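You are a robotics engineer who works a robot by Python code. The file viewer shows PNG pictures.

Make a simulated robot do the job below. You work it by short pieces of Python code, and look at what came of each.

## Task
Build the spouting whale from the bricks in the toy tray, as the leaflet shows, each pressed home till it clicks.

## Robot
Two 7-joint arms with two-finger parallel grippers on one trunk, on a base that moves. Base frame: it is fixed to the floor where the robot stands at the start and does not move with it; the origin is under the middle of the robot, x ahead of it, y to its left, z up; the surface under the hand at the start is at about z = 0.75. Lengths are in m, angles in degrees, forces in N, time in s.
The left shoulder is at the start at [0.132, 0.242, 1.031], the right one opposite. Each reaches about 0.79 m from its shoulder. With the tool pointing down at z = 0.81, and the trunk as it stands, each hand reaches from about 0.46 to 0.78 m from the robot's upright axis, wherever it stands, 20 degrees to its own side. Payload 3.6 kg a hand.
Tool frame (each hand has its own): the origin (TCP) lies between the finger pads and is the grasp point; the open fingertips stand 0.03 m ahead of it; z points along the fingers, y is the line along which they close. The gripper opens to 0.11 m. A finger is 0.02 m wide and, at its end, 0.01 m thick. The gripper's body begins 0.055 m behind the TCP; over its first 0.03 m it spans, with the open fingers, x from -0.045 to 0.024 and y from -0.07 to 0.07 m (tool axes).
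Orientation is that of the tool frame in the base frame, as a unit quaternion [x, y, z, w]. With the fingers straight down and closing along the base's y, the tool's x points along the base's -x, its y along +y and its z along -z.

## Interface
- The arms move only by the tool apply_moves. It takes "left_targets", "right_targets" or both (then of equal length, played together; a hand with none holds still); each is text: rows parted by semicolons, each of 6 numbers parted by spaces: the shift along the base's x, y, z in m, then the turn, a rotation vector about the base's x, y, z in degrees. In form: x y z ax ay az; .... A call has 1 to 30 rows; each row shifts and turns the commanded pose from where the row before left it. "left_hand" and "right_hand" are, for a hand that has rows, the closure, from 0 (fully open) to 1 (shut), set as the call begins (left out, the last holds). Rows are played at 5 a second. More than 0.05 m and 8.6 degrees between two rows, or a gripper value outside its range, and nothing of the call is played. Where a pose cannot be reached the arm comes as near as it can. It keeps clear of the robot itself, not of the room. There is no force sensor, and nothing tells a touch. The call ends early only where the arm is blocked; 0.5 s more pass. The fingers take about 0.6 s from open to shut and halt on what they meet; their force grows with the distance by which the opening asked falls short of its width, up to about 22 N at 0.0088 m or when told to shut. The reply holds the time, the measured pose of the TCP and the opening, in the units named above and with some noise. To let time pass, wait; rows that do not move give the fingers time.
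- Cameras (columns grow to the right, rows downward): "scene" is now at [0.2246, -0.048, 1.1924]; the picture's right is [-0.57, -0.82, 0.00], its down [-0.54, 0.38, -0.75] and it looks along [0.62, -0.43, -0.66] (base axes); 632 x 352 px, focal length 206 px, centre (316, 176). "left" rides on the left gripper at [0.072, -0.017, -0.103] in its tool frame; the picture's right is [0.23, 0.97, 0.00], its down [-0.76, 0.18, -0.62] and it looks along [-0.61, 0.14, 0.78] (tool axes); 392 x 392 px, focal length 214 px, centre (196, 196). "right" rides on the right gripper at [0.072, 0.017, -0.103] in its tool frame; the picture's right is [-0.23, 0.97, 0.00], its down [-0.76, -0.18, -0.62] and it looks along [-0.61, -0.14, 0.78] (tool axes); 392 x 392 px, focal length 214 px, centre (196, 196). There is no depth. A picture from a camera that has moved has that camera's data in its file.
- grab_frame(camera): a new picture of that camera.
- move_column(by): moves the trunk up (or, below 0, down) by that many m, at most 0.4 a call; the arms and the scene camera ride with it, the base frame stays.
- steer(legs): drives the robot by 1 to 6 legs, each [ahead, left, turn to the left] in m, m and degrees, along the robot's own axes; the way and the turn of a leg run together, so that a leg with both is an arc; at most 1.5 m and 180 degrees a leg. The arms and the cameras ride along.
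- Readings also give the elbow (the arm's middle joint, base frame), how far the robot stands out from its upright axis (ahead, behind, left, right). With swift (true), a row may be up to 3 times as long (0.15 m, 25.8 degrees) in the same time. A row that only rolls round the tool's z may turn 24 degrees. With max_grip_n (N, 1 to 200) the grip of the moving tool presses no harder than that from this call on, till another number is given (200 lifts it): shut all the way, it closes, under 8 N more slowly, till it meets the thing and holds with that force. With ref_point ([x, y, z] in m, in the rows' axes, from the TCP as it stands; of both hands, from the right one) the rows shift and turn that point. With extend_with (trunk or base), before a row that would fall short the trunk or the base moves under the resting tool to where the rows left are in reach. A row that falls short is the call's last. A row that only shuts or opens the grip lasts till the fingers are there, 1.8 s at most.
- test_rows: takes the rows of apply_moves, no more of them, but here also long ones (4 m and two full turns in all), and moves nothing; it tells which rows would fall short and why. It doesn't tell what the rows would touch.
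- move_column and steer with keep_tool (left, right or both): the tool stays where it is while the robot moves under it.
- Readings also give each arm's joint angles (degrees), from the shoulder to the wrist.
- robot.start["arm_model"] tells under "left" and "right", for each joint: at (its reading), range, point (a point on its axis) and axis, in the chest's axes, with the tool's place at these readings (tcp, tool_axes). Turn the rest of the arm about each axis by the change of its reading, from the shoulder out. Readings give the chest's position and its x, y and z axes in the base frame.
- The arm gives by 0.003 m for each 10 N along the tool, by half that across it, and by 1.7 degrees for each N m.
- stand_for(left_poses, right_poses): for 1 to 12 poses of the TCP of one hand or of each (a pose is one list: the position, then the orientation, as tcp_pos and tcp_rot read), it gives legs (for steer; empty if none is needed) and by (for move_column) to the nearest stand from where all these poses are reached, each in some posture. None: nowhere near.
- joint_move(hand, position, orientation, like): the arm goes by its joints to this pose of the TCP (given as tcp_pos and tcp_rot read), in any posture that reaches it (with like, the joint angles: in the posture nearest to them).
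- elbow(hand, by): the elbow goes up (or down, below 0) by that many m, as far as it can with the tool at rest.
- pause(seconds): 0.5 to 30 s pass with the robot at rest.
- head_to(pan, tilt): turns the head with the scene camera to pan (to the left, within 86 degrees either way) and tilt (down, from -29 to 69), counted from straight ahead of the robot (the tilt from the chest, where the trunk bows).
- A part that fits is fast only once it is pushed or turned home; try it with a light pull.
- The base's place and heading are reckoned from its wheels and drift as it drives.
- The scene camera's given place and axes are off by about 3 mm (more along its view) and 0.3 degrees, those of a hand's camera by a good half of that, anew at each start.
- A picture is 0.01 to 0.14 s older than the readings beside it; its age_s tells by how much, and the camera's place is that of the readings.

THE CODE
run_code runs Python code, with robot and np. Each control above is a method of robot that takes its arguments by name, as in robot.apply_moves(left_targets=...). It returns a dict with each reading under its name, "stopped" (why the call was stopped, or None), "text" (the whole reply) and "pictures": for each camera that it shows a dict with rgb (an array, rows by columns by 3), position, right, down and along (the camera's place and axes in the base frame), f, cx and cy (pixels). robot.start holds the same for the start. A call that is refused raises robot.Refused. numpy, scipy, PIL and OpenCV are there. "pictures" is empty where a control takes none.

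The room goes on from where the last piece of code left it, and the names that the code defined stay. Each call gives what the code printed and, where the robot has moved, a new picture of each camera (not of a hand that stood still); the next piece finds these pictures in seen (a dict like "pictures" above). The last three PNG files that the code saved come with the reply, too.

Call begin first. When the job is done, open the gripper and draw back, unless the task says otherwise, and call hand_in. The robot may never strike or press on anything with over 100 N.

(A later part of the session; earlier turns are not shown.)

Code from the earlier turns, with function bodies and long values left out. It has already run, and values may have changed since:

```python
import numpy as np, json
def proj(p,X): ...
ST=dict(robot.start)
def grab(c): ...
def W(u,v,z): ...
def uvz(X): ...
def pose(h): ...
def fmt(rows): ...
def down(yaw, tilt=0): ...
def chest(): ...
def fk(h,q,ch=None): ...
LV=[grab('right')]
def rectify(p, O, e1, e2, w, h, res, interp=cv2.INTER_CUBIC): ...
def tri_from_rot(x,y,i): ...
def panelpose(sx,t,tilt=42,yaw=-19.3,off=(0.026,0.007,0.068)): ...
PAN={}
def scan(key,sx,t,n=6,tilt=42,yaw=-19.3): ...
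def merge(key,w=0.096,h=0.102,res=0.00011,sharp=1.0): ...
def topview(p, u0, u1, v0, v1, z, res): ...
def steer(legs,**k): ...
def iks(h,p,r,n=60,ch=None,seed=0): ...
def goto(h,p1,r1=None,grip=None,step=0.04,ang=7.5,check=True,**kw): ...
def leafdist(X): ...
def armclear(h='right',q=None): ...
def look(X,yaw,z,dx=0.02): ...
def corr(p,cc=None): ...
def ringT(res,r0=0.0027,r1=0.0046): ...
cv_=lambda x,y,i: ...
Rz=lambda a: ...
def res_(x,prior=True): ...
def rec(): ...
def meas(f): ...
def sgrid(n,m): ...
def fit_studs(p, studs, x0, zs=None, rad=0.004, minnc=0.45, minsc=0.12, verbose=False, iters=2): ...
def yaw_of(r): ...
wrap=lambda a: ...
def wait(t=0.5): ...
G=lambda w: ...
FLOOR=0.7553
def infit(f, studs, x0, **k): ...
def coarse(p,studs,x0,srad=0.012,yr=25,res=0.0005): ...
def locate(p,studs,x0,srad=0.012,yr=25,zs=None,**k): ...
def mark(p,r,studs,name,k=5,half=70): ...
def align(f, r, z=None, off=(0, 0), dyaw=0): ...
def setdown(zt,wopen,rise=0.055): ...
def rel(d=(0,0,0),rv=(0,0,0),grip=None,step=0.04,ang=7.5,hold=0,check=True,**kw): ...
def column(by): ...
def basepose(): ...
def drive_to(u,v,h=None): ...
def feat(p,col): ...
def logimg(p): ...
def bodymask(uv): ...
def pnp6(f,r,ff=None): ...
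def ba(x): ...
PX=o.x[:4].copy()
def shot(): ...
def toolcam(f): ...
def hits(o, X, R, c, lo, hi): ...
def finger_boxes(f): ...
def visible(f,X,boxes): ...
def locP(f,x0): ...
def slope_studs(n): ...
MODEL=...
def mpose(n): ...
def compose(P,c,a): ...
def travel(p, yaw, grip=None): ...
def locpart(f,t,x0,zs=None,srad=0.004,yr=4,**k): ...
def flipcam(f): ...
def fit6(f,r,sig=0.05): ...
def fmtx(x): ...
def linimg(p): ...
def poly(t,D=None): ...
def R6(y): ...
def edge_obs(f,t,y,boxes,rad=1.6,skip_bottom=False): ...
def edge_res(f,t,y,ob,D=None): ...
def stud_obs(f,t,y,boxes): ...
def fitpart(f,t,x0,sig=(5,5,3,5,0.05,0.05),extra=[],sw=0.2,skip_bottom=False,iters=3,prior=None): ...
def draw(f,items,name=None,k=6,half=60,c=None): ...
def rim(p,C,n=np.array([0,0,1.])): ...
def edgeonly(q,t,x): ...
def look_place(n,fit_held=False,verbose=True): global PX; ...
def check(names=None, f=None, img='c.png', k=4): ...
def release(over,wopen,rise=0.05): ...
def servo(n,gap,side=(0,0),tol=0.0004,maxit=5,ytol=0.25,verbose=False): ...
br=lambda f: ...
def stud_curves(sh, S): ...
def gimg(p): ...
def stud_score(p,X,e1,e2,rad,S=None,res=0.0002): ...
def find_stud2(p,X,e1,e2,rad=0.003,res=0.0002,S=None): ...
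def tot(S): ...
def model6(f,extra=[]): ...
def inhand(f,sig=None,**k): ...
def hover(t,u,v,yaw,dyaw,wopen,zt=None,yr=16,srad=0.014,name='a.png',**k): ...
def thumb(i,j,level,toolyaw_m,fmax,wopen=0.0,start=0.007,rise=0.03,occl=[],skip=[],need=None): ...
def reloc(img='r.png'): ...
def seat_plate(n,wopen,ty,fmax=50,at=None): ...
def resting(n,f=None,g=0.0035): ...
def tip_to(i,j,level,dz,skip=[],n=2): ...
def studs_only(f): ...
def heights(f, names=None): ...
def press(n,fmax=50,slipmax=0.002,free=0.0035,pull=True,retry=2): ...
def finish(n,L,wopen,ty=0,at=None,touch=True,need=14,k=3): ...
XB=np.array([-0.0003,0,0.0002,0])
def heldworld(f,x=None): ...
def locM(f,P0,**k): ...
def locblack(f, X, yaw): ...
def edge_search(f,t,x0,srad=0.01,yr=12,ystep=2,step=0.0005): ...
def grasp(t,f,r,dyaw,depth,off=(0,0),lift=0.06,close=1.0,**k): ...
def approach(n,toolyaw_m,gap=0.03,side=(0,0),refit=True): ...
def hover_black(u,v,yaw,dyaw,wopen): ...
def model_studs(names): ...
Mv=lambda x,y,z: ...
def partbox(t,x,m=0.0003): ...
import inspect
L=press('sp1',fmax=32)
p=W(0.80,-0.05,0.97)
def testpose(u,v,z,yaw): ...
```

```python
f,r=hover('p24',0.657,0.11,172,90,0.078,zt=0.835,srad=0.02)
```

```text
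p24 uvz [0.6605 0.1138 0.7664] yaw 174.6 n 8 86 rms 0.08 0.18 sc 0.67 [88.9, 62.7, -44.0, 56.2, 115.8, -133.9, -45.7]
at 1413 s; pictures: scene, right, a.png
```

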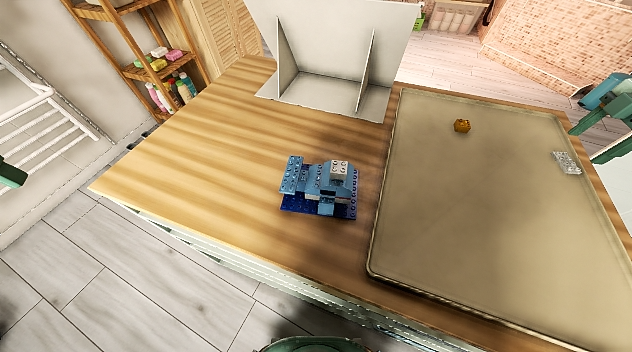

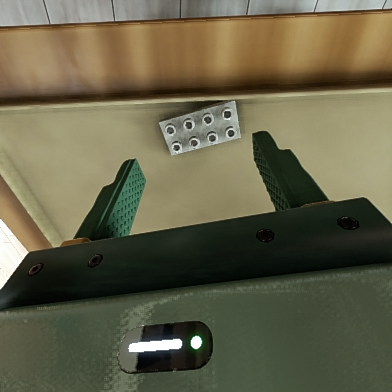

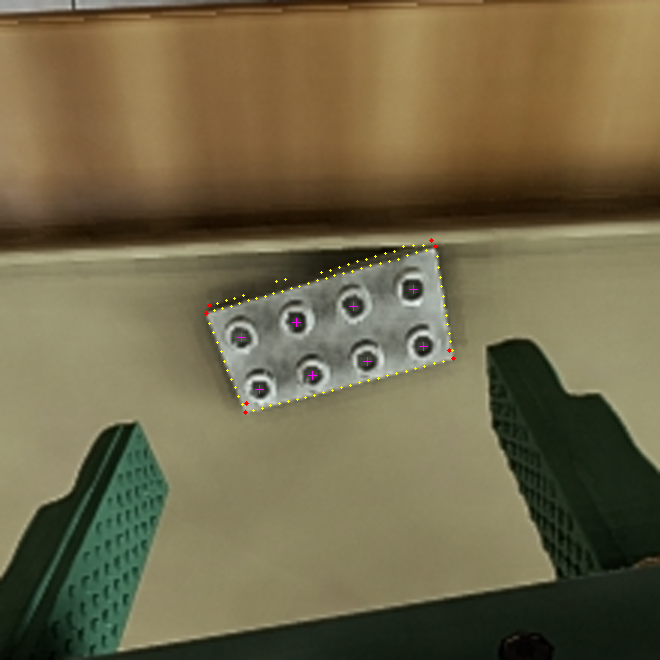

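```python
print(FLOOR)
x=r['x'];R_=Rz(x[3])
for a in (-1,1):
    for b in (-1,1):
        print('plate corner',uvz(x[:3]+R_@[a*0.032,b*0.016,0]),'finger corner',uvz(x[:3]+R_@[a*0.049,b*0.010,0]))
from PIL import Image, ImageDraw
im=Image.fromarray(f['rgb']).resize((392*4,392*4),Image.BICUBIC);d=ImageDraw.Draw(im)
for v,z,c in ((0.135,FLOOR,'red'),(0.14,FLOOR+0.008,'cyan'),(0.145,FLOOR+0.008,'yellow')):
    for u in np.arange(0.58,0.75,0.01):
        q=(np.array(proj(f,W(u,v,z))).ravel()+0.5)*4;d.ellipse([q[0]-2,q[1]-2,q[0]+2,q[1]+2],fill=c)
im.crop((400,280,1250,700)).save('b.png')
```

```text
0.7553
plate corner [0.6877 0.137  0.7664] finger corner [0.7057 0.1353 0.7664]
plate corner [0.6954 0.1059 0.7664] finger corner [0.7104 0.1158 0.7664]
plate corner [0.6256 0.1217 0.7664] finger corner [0.6105 0.1118 0.7664]
plate corner [0.6332 0.0906 0.7664] finger corner [0.6153 0.0924 0.7664]
at 1413 s; pictures: b.png
```

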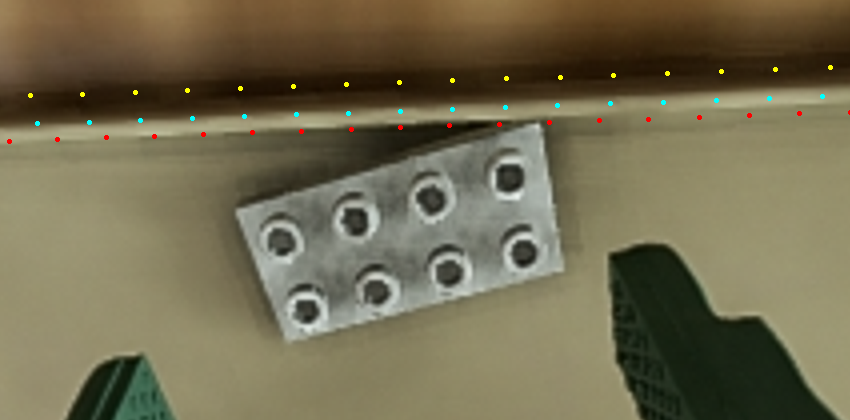

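```python
rel(grip=G(0.075),hold=3);wait();print(ST['right_width'])
f=shot();r=fitpart(f,'p24',r['x'],sig=(5,5,1.2,5,.05,.05));print(uvz(r['x'][:3]),np.degrees(r['x'][3]),r['n'])
grasp('p24',f,r,90,0.0086,off=(0,0.002))
```

```text
0.0747
[0.6605 0.1138 0.7664] 174.54258341937938 8
before closing (-1.94 0.34 -21.39 | -89.96) depth 8.31 rms 0.08 0.35 world z 0.7657
width 0.063 0.063 in hand (-1.14 -0.24 -21.45 | -89.91) 6dof (-1.21 -0.21 -21.26 | -89.35 -0.37 0.83) n 8 73 rms 0.16 0.18
at 1422 s; pictures: scene, right, g.png
```

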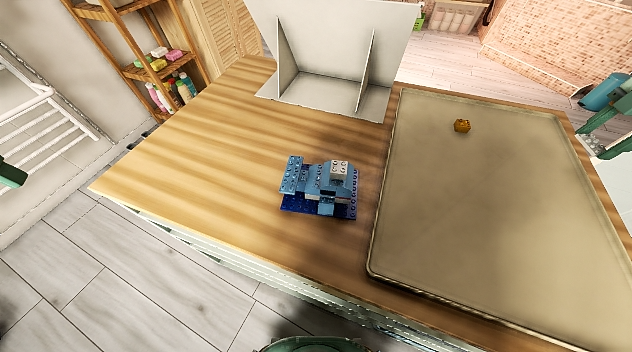

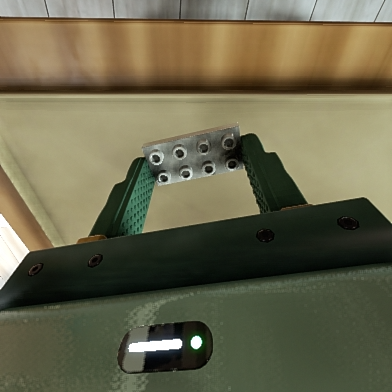

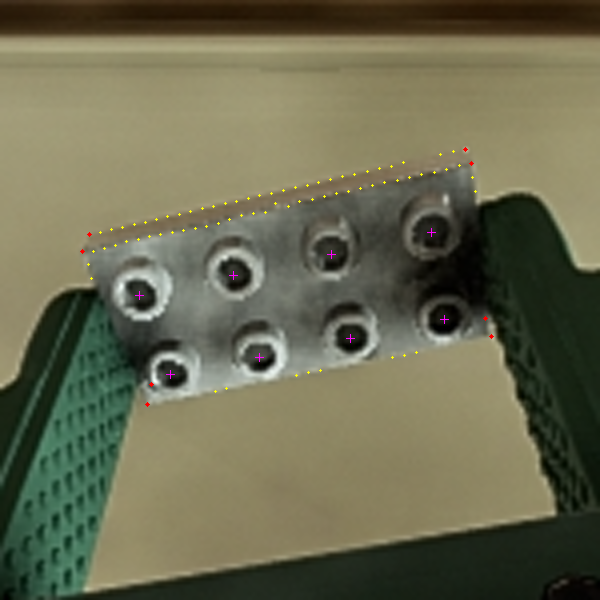

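```python
rel([0,0,0.02])
travel(W(0.82,-0.08,0.87),262.3)
column(0.07)
print(uvz(pose('right')[0]),ST['right_joint angles'])
XB[:]=[-0.0002,0,0.0001,0]
L=approach('sp2',0,gap=0.02)
```

```text
[1.1337, -0.7121, 1.0741] [-0.9634, -0.0082, -0.2679] [-0.19, 0.574] [0.539, 0.309, 0.512, 0.597]
[ 0.8203 -0.0805  0.9377] [94.9, 70.0, -66.1, 110.6, 140.1, -132.0, 6.7]
err model axes (-2.74 2.55 38.82 | -0.03) studs 25 / 25 rms 0.13  w 63.0
in hand now (-1.24 -0.23 -21.29 | -89.94) [101.9, 20.1, -80.8, 103.4, 130.7, -122.0, 43.3]
servo 1 (0.19 -0.42 19.83 | -0.03) studs 26 / 26 rms 0.14
at 1431 s; pictures: scene, right, left
```

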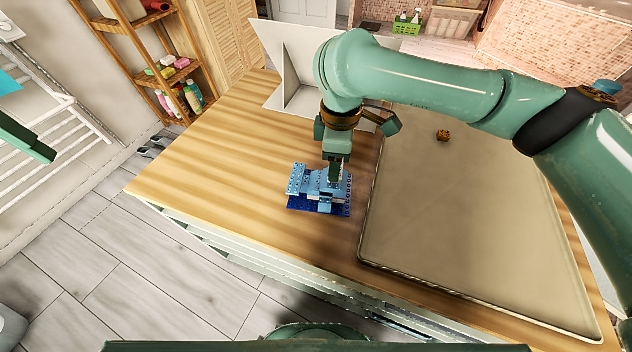

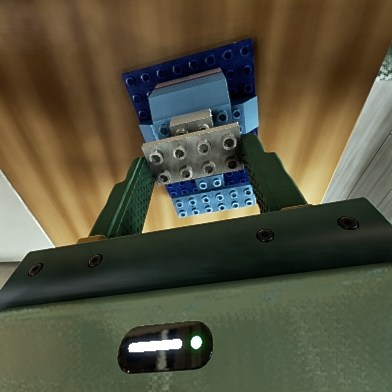

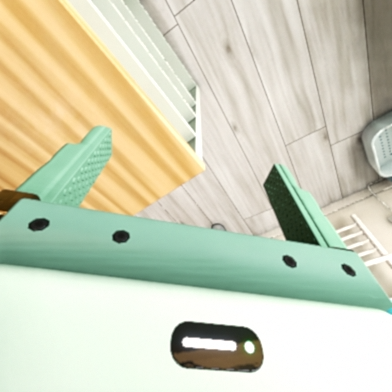

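```python
L=servo('sp2',0.0065)
L=press('sp2',fmax=28)
```

```text
servo 1 (0.30 -0.21 6.96 | -0.07) studs 20 / 20 rms 0.19
7.1/0N(0.4,-0.2) 6.4/1N(0.2,0.0) 5.8/2N(0.3,-0.5) 4.0/-0N(0.3,-0.1) 3.5/1N(0.1,-0.0) 3.1/3N(0.2,-0.1) 3.1/7N(0.0,-0.1) 2.7/10N 2.3/14N 0.7/14N -0.2/16N -0.3/20N
clicked (0.20 -0.03 -0.28 | -0.06) slip 0.02
at 1443 s; pictures: scene, right
```

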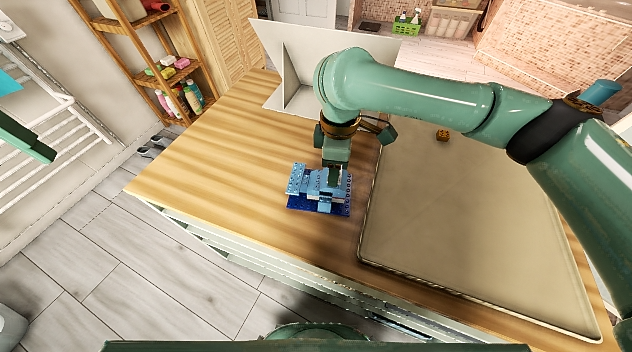

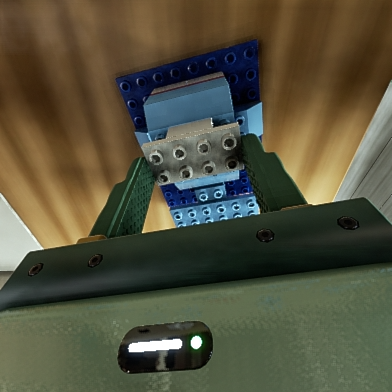

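```python
finish('sp2',L,0.076,need=28)
```

```text
thumb (2.5, 3.5) 7.2/0N 5.7/-1N 4.8/0N 3.2/-1N 2.0/-1N 1.3/1N 0.1/0N -0.1/4N -0.1/8N -0.2/12N -0.3/17N -0.4/22N -0.2/27N -0.2/32N | lateral [0.4 0.3] studs 16
{'sp2': '-0.34±0.47(8)'}
at 1468 s; pictures: scene, right, c.png
```

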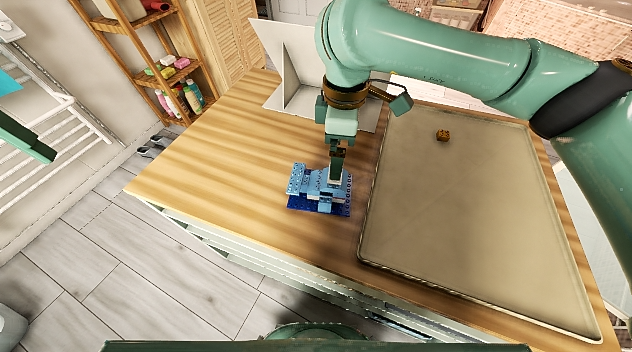

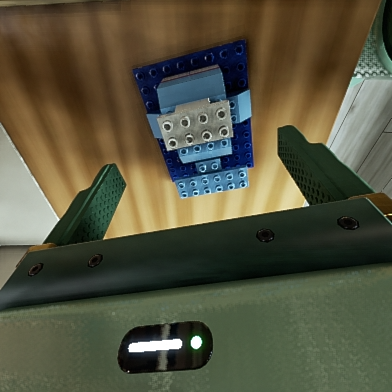

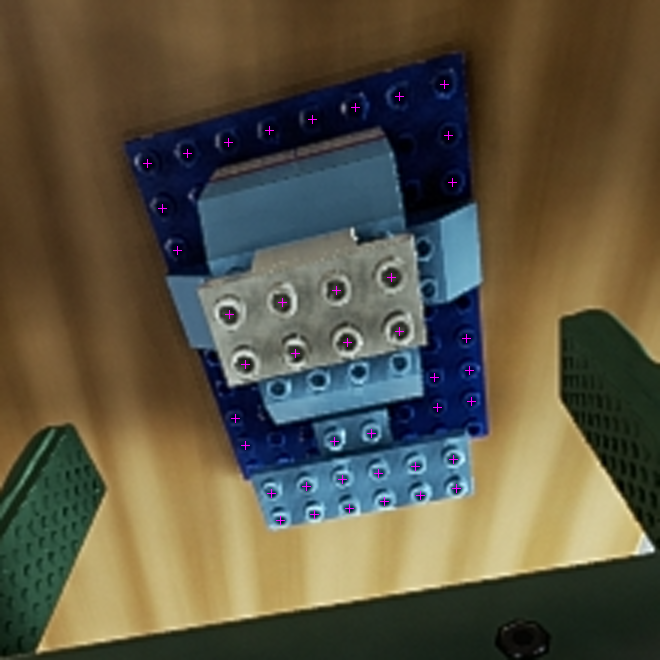

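```python
import os,glob
print(os.getcwd(),sorted(glob.glob('*.png'),key=os.path.getmtime))
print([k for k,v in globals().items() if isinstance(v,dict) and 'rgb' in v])
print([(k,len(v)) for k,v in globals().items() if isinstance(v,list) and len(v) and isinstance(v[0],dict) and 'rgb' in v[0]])
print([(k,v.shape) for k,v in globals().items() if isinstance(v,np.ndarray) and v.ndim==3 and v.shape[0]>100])
f=shot();heights(f)
# view from the front: hand over the tray side of the model, low
c=PX[:3]+Rz(PX[3])@[-0.165,0,0]
print(uvz(c))
travel(np.r_[c[:2],0.93],262.3);travel(np.r_[c[:2],0.83],262.3);wait()
f=shot();show_im=Image.fromarray(f['rgb']).resize((1176,1176),Image.BICUBIC);show_im.save('v1.png')
```

```text
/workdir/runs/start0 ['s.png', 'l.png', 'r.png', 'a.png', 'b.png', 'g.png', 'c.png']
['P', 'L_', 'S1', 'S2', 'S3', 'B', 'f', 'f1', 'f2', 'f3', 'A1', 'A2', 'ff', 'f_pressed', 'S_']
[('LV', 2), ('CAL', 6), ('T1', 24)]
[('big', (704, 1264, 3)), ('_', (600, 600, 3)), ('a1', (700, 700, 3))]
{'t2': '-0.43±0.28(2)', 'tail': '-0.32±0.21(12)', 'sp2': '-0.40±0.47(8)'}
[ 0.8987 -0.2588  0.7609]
at 1471 s; pictures: scene, right, v1.png
```

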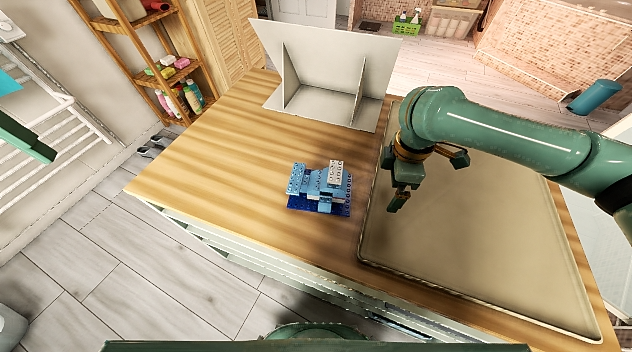

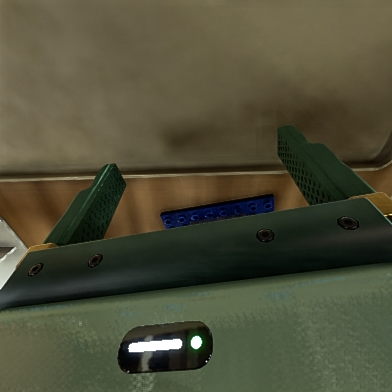

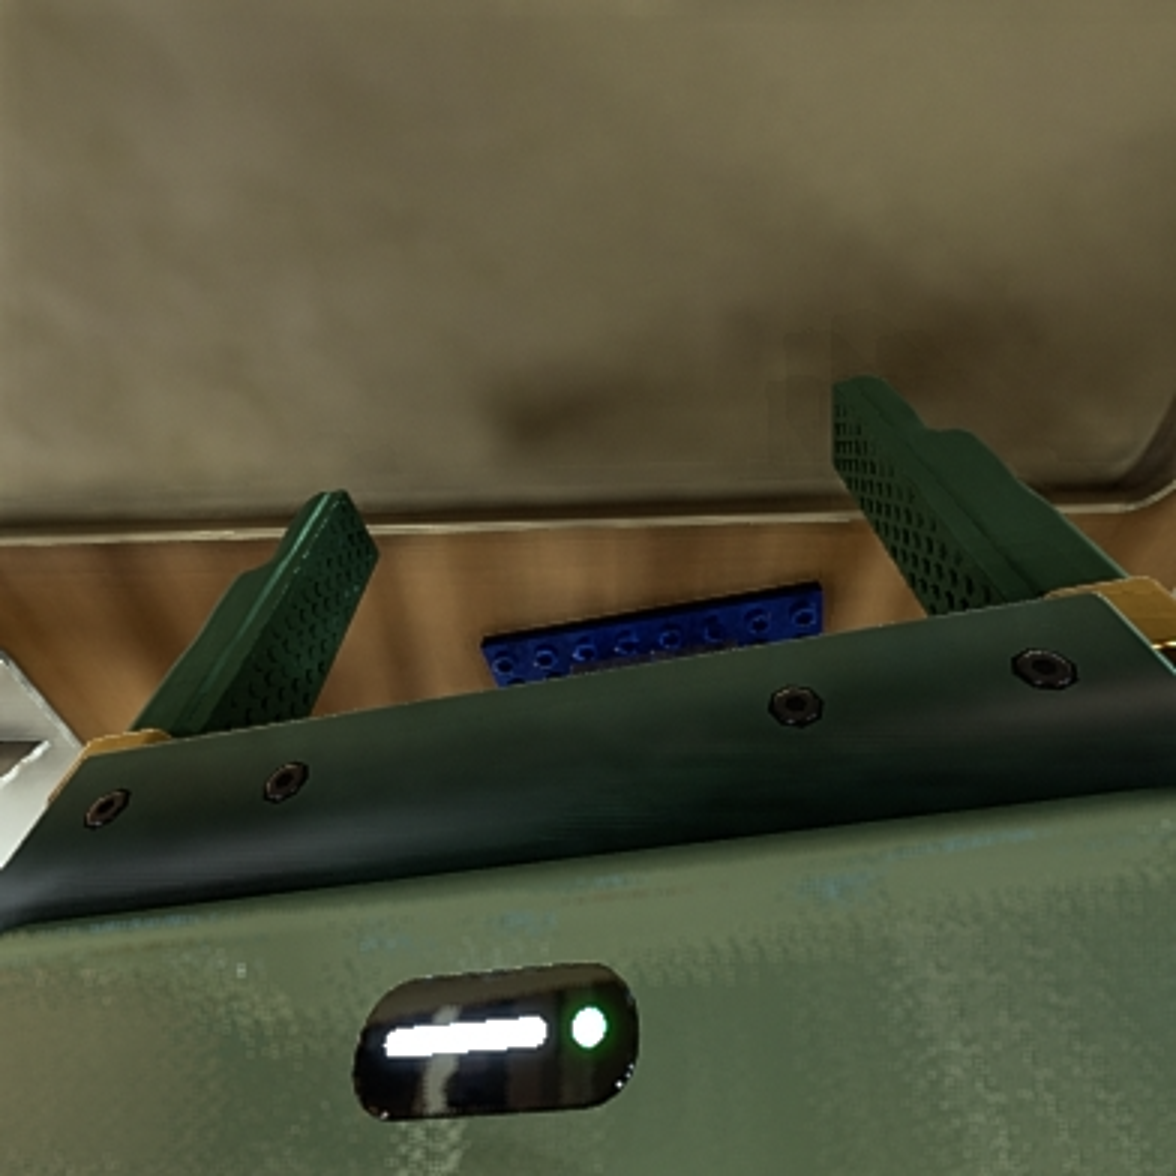

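```python
ax=Rz(PX[3])@[0,1,0]
rv=-32*ax
t=robot.test_rows(right_targets=fmt([np.r_[0,0,0,rv/5]]*5))['text'];print(t)
if 'every row is in reach' in t:
    rel([0,0,0],rv);rel(Rz(PX[3])@[0.02,0,0]);wait()
    f=shot();Image.fromarray(f['rgb']).crop((96,60,296,260)).resize((1000,1000),Image.BICUBIC).save('v1.png')
ims=[]
for k in ['P','L_','S1','S2','S3','B','A1','A2']:
    ims.append(Image.fromarray(globals()[k]['rgb']).resize((392,392)))
for v in LV: ims.append(Image.fromarray(v['rgb']).resize((392,392)))
M=Image.new('RGB',(392*5,392*2))
for i,im in enumerate(ims): M.paste(im,(392*(i%5),392*(i//5)))
M.save('v2.png')
```

```text
every row is in reach
at 1474 s; pictures: scene, right, v1.png, v2.png
```

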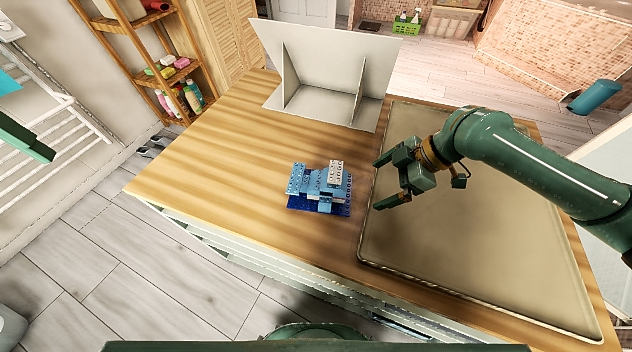

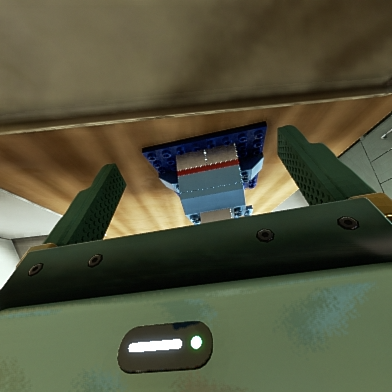

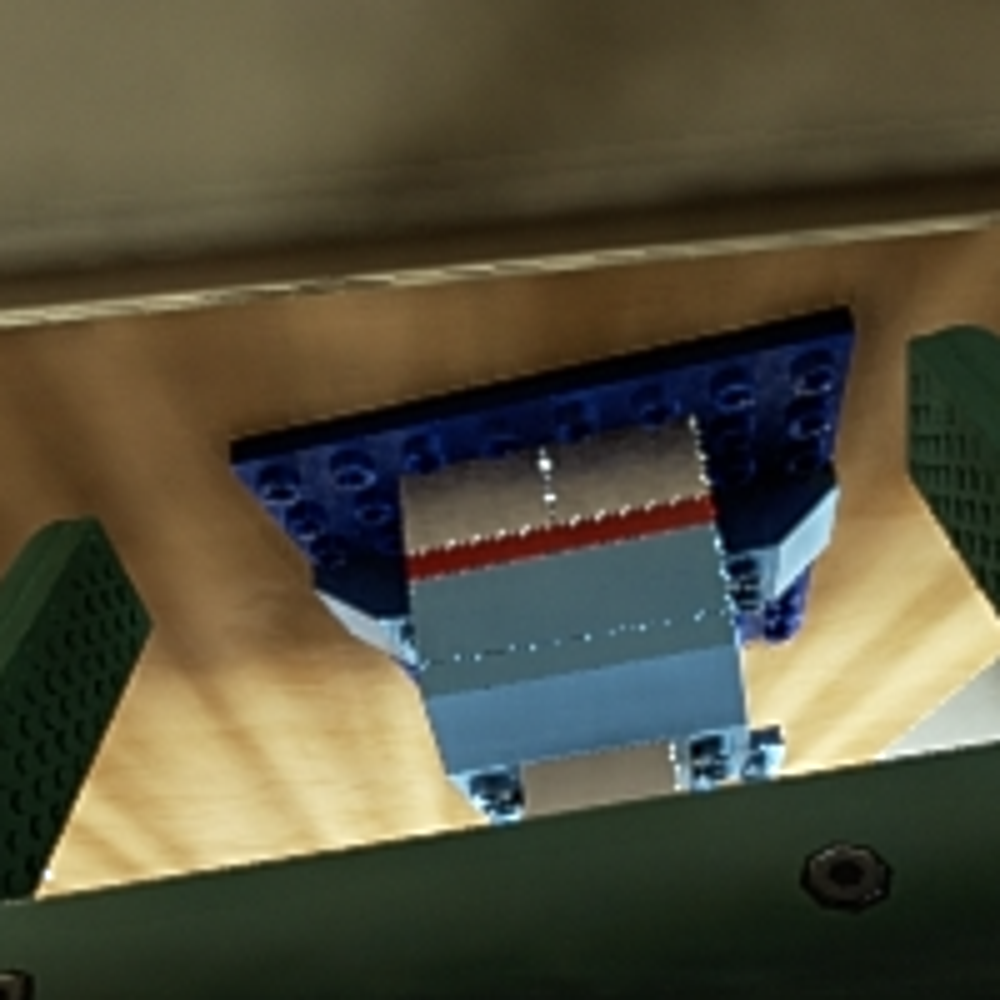

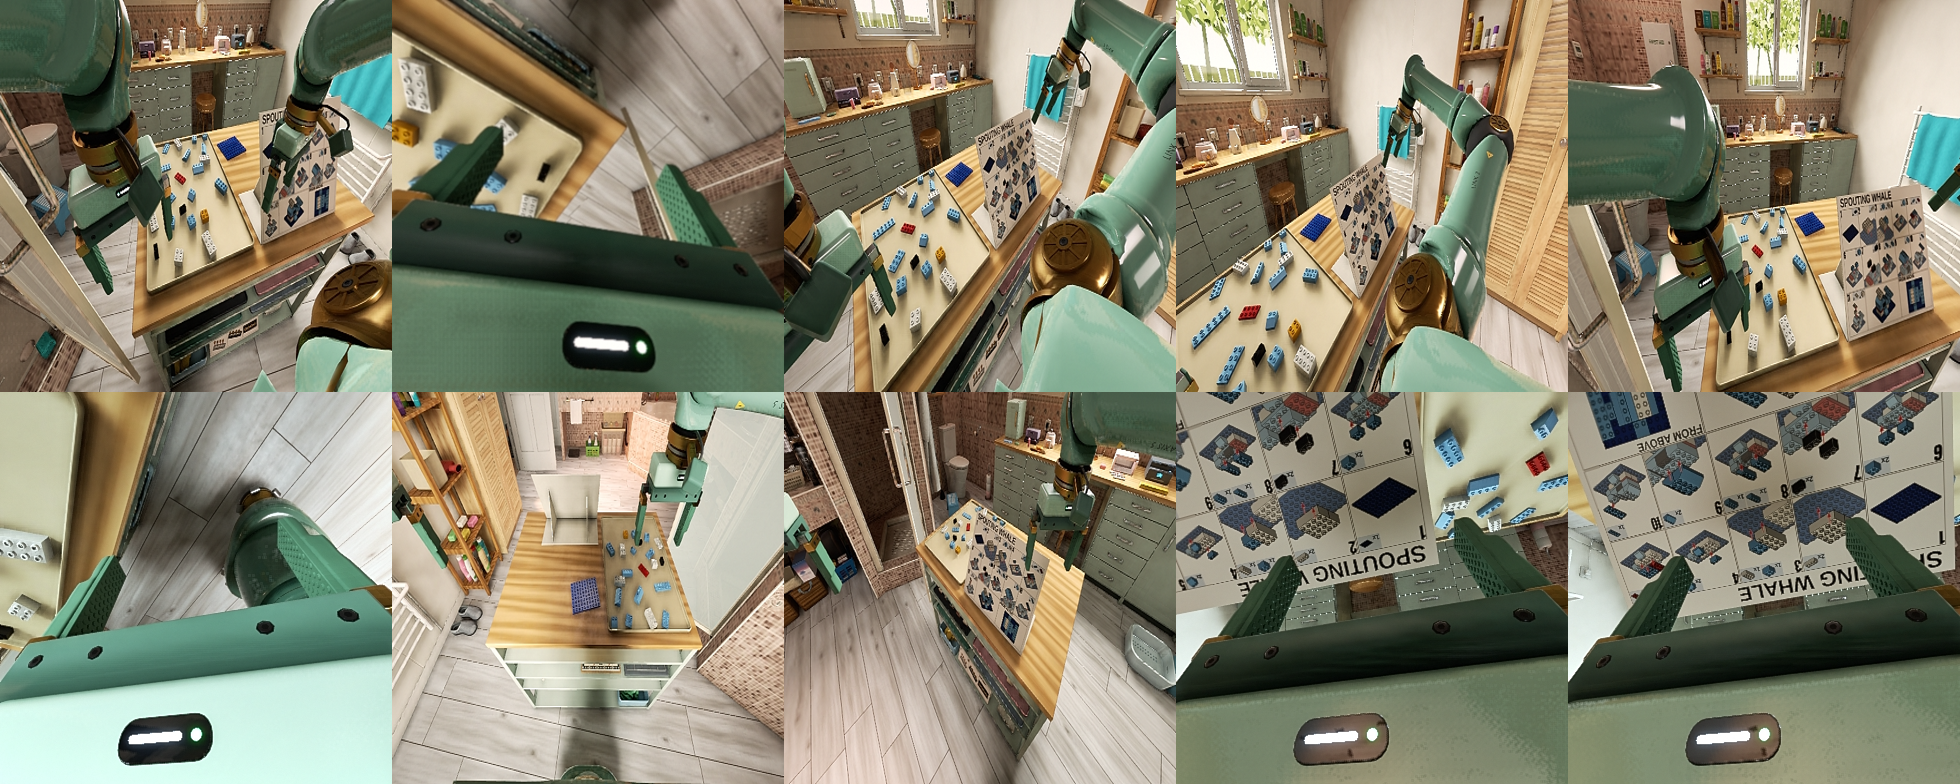

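```python
rel([0,0,0.05]);wait()
f=shot();Image.fromarray(f['rgb']).crop((96,60,296,260)).rotate(180).resize((900,900),Image.BICUBIC).save('v1.png')
def isf(v): return isinstance(v,dict) and 'rgb' in v
for k,v in list(globals().items()):
    if isinstance(v,dict) and not isf(v) and any(isf(w) for w in v.values()): print('dict',k,list(v.keys())[:20])
    if isinstance(v,(list,tuple)) and any(isf(w) for w in v): print('list',k,len(v))
    if isinstance(v,Image.Image): print('img',k,v.size)
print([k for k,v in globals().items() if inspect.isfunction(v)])
print([ (k,globals()[k]['position'].round(2) if hasattr(globals()[k]['position'],'round') else globals()[k]['position']) for k in ['f1','f2','f3','ff','S_']])
```

```text
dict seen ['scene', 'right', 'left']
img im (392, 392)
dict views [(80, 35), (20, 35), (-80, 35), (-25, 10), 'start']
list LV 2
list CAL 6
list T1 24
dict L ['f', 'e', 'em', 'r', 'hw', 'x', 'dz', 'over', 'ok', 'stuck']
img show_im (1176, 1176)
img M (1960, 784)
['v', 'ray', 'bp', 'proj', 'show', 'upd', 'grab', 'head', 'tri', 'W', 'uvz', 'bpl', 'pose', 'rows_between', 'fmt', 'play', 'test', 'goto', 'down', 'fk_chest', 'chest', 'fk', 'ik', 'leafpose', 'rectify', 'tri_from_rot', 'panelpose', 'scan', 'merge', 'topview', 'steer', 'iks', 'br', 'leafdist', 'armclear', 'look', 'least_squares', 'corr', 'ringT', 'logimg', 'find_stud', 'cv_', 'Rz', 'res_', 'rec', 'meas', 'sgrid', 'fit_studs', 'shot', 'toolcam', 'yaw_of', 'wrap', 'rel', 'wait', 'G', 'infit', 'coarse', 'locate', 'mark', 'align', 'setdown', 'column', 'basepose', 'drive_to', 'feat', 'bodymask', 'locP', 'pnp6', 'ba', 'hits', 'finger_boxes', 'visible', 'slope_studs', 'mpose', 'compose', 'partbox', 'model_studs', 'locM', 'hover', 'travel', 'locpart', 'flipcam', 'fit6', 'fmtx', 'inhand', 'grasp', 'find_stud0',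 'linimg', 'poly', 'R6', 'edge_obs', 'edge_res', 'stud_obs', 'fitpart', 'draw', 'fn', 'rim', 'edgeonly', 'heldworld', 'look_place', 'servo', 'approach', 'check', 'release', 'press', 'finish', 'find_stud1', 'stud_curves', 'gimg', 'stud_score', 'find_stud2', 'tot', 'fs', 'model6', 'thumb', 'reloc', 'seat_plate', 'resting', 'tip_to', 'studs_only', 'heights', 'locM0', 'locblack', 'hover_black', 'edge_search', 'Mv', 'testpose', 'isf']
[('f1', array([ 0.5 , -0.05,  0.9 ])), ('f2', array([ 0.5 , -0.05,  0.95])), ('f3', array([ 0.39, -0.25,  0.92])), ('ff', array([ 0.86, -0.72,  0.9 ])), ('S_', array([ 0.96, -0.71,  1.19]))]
at 1475 s; pictures: scene, right, v1.png
```

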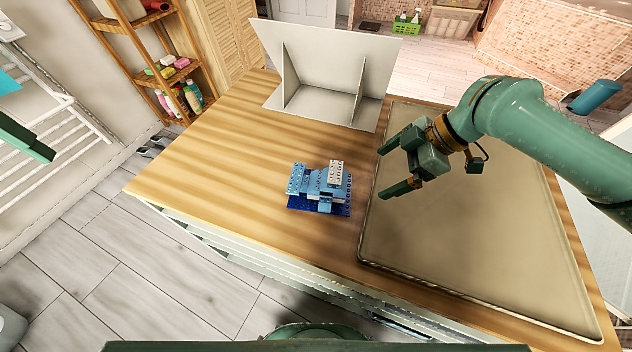

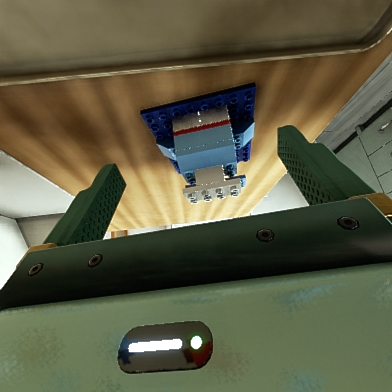

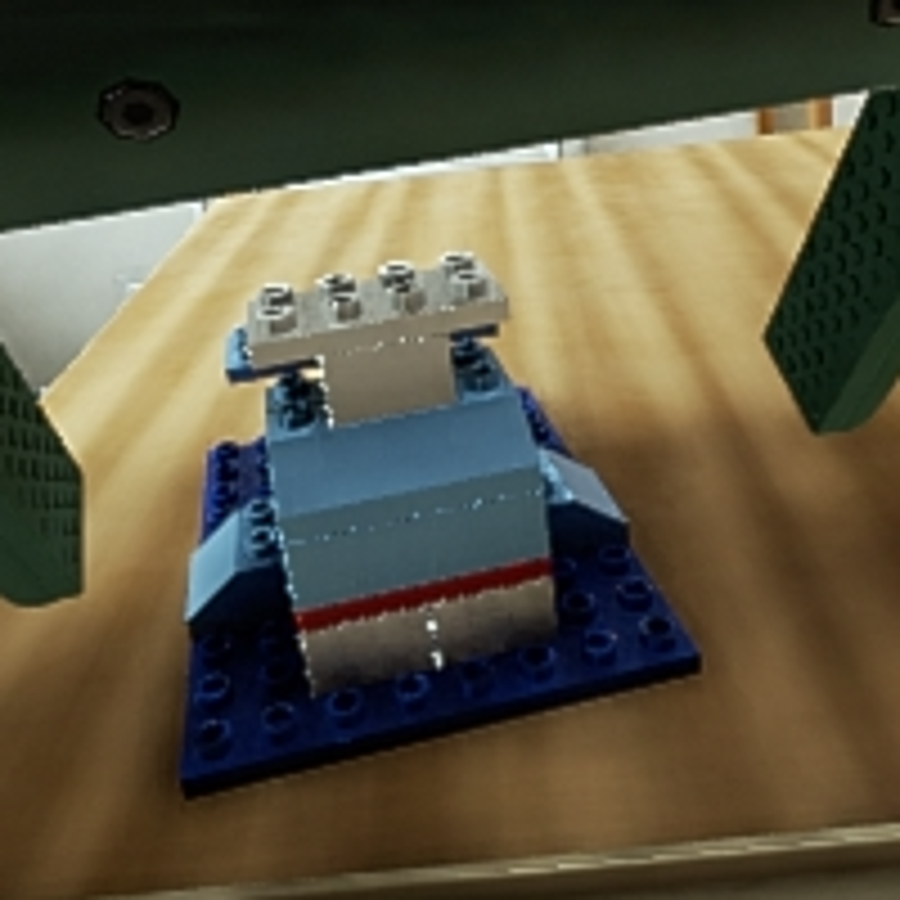

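```python
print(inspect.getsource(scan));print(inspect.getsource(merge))
for k,v in list(globals().items()):
    if isinstance(v,dict) and not isf(v) and any(isinstance(w,(list,tuple)) and len(w) and isf(w[0]) for w in v.values()): print('dictlist',k,list(v.keys())[:20])
rel([0,0,0.08]);
c=PX[:3]+Rz(PX[3])@[0,0.135,0];print(uvz(c))
travel(np.r_[c[:2],0.96],172.3)
ax=Rz(np.radians(172.3))@[0,1,0];rv=-25*ax
rows=[np.r_[0,0,-0.1/5,rv/5]]*5
t=robot.test_rows(right_targets=fmt(rows))['text'];print(t)
print(ST['right_joint angles'],ST.get('right_elbow'))
```

```text
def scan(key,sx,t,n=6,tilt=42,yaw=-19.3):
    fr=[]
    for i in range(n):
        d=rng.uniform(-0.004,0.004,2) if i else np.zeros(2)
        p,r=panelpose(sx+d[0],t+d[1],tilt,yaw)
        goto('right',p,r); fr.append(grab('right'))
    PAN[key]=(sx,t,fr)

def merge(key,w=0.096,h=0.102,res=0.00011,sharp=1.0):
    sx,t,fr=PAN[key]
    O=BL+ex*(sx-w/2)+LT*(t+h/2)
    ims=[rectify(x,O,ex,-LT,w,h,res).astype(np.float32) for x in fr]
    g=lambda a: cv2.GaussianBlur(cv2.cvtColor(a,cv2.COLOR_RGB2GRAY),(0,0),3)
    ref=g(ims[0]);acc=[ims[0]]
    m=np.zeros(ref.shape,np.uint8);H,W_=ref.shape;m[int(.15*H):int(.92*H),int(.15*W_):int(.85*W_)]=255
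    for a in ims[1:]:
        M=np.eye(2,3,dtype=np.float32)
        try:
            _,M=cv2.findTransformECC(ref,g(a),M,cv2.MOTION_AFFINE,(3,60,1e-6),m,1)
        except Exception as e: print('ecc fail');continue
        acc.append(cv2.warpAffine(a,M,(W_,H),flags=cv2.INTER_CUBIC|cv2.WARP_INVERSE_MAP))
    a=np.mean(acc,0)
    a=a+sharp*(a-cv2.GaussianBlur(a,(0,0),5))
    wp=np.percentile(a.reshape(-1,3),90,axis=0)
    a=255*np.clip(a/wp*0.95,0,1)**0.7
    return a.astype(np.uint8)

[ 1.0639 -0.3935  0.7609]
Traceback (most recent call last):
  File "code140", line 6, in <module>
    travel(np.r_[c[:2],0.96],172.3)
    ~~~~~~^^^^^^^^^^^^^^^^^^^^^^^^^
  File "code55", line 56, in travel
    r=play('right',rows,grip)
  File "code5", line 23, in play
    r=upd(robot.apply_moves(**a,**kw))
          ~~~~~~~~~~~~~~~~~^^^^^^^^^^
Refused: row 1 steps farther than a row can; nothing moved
at 1476 s; pictures: scene, right
```

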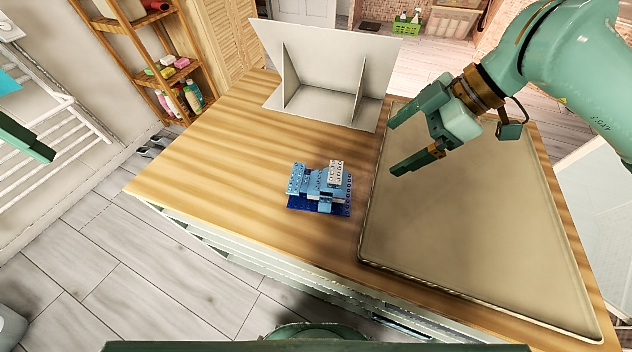

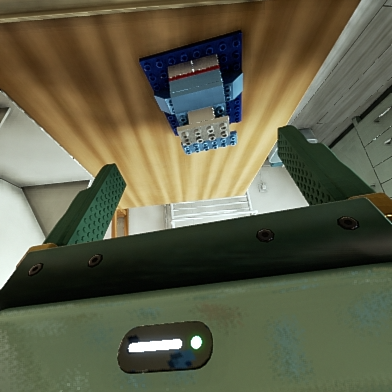

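```python
p0,r0=pose('right');rel([0,0,0],np.degrees((down(262.3)*r0.inv()).as_rotvec()))
travel(W(0.93,-0.15,0.96),230,grip=0);wait()
print(list(PAN.keys()))
ks=list(PAN.keys());ims=[Image.fromarray(merge(k)).resize((470,500),Image.LANCZOS) for k in ks]
M=Image.new('RGB',(470*4,500*((len(ks)+3)//4)),'white')
for i,im in enumerate(ims): M.paste(im,(470*(i%4),500*(i//4)))
M.save('v2.png')
fr=[grab('scene')['rgb'].astype(float) for _ in range(6)]
Image.fromarray(np.mean(fr,0).astype(np.uint8)).crop((270,145,370,225)).resize((1000,800),Image.BICUBIC).save('v1.png')
```

```text
[3, 2, 1, 4, 5, 10, 9, 8, 7, 6, 11, 'fin', 'fin0', 'top']
at 1479 s; pictures: scene, right, v2.png, v1.png
```

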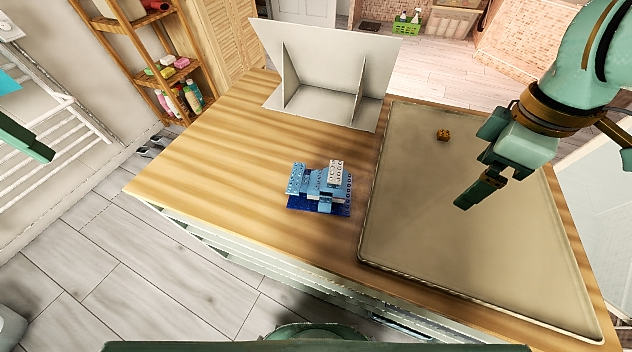

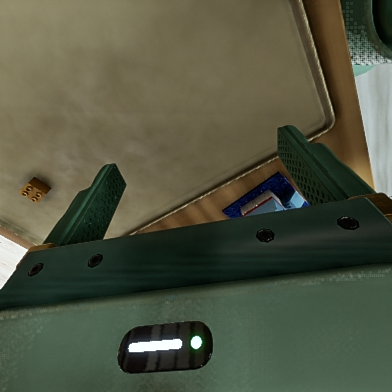

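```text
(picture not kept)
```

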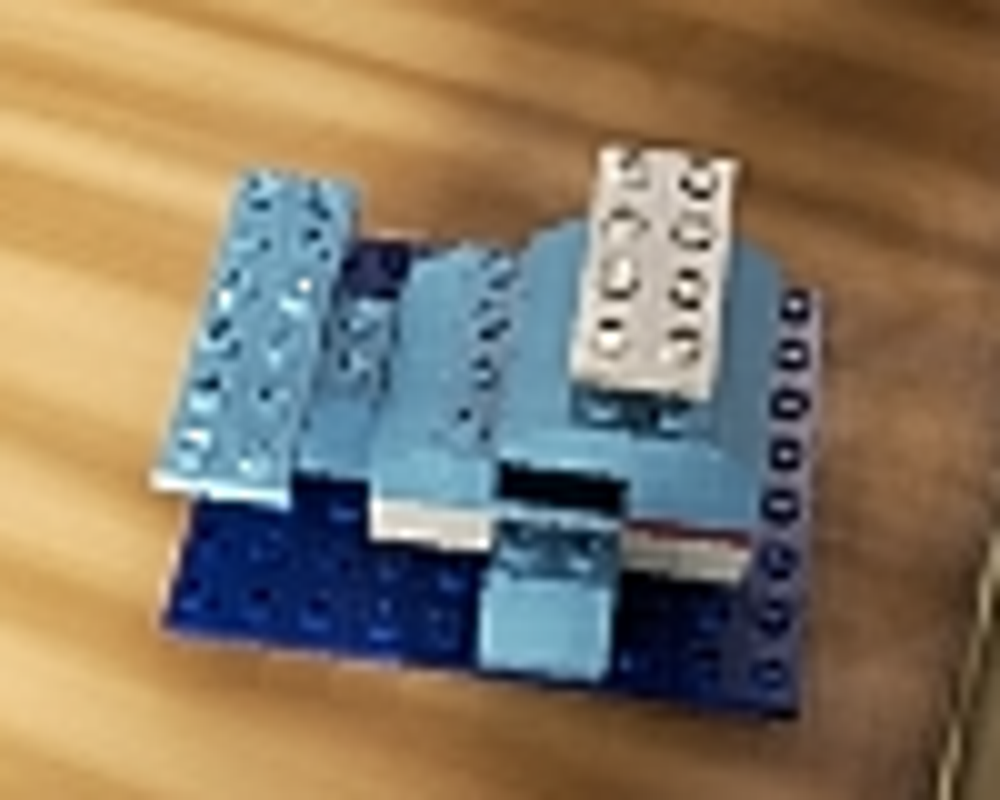

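Request:
hand_in()

```text
Handed in.
```

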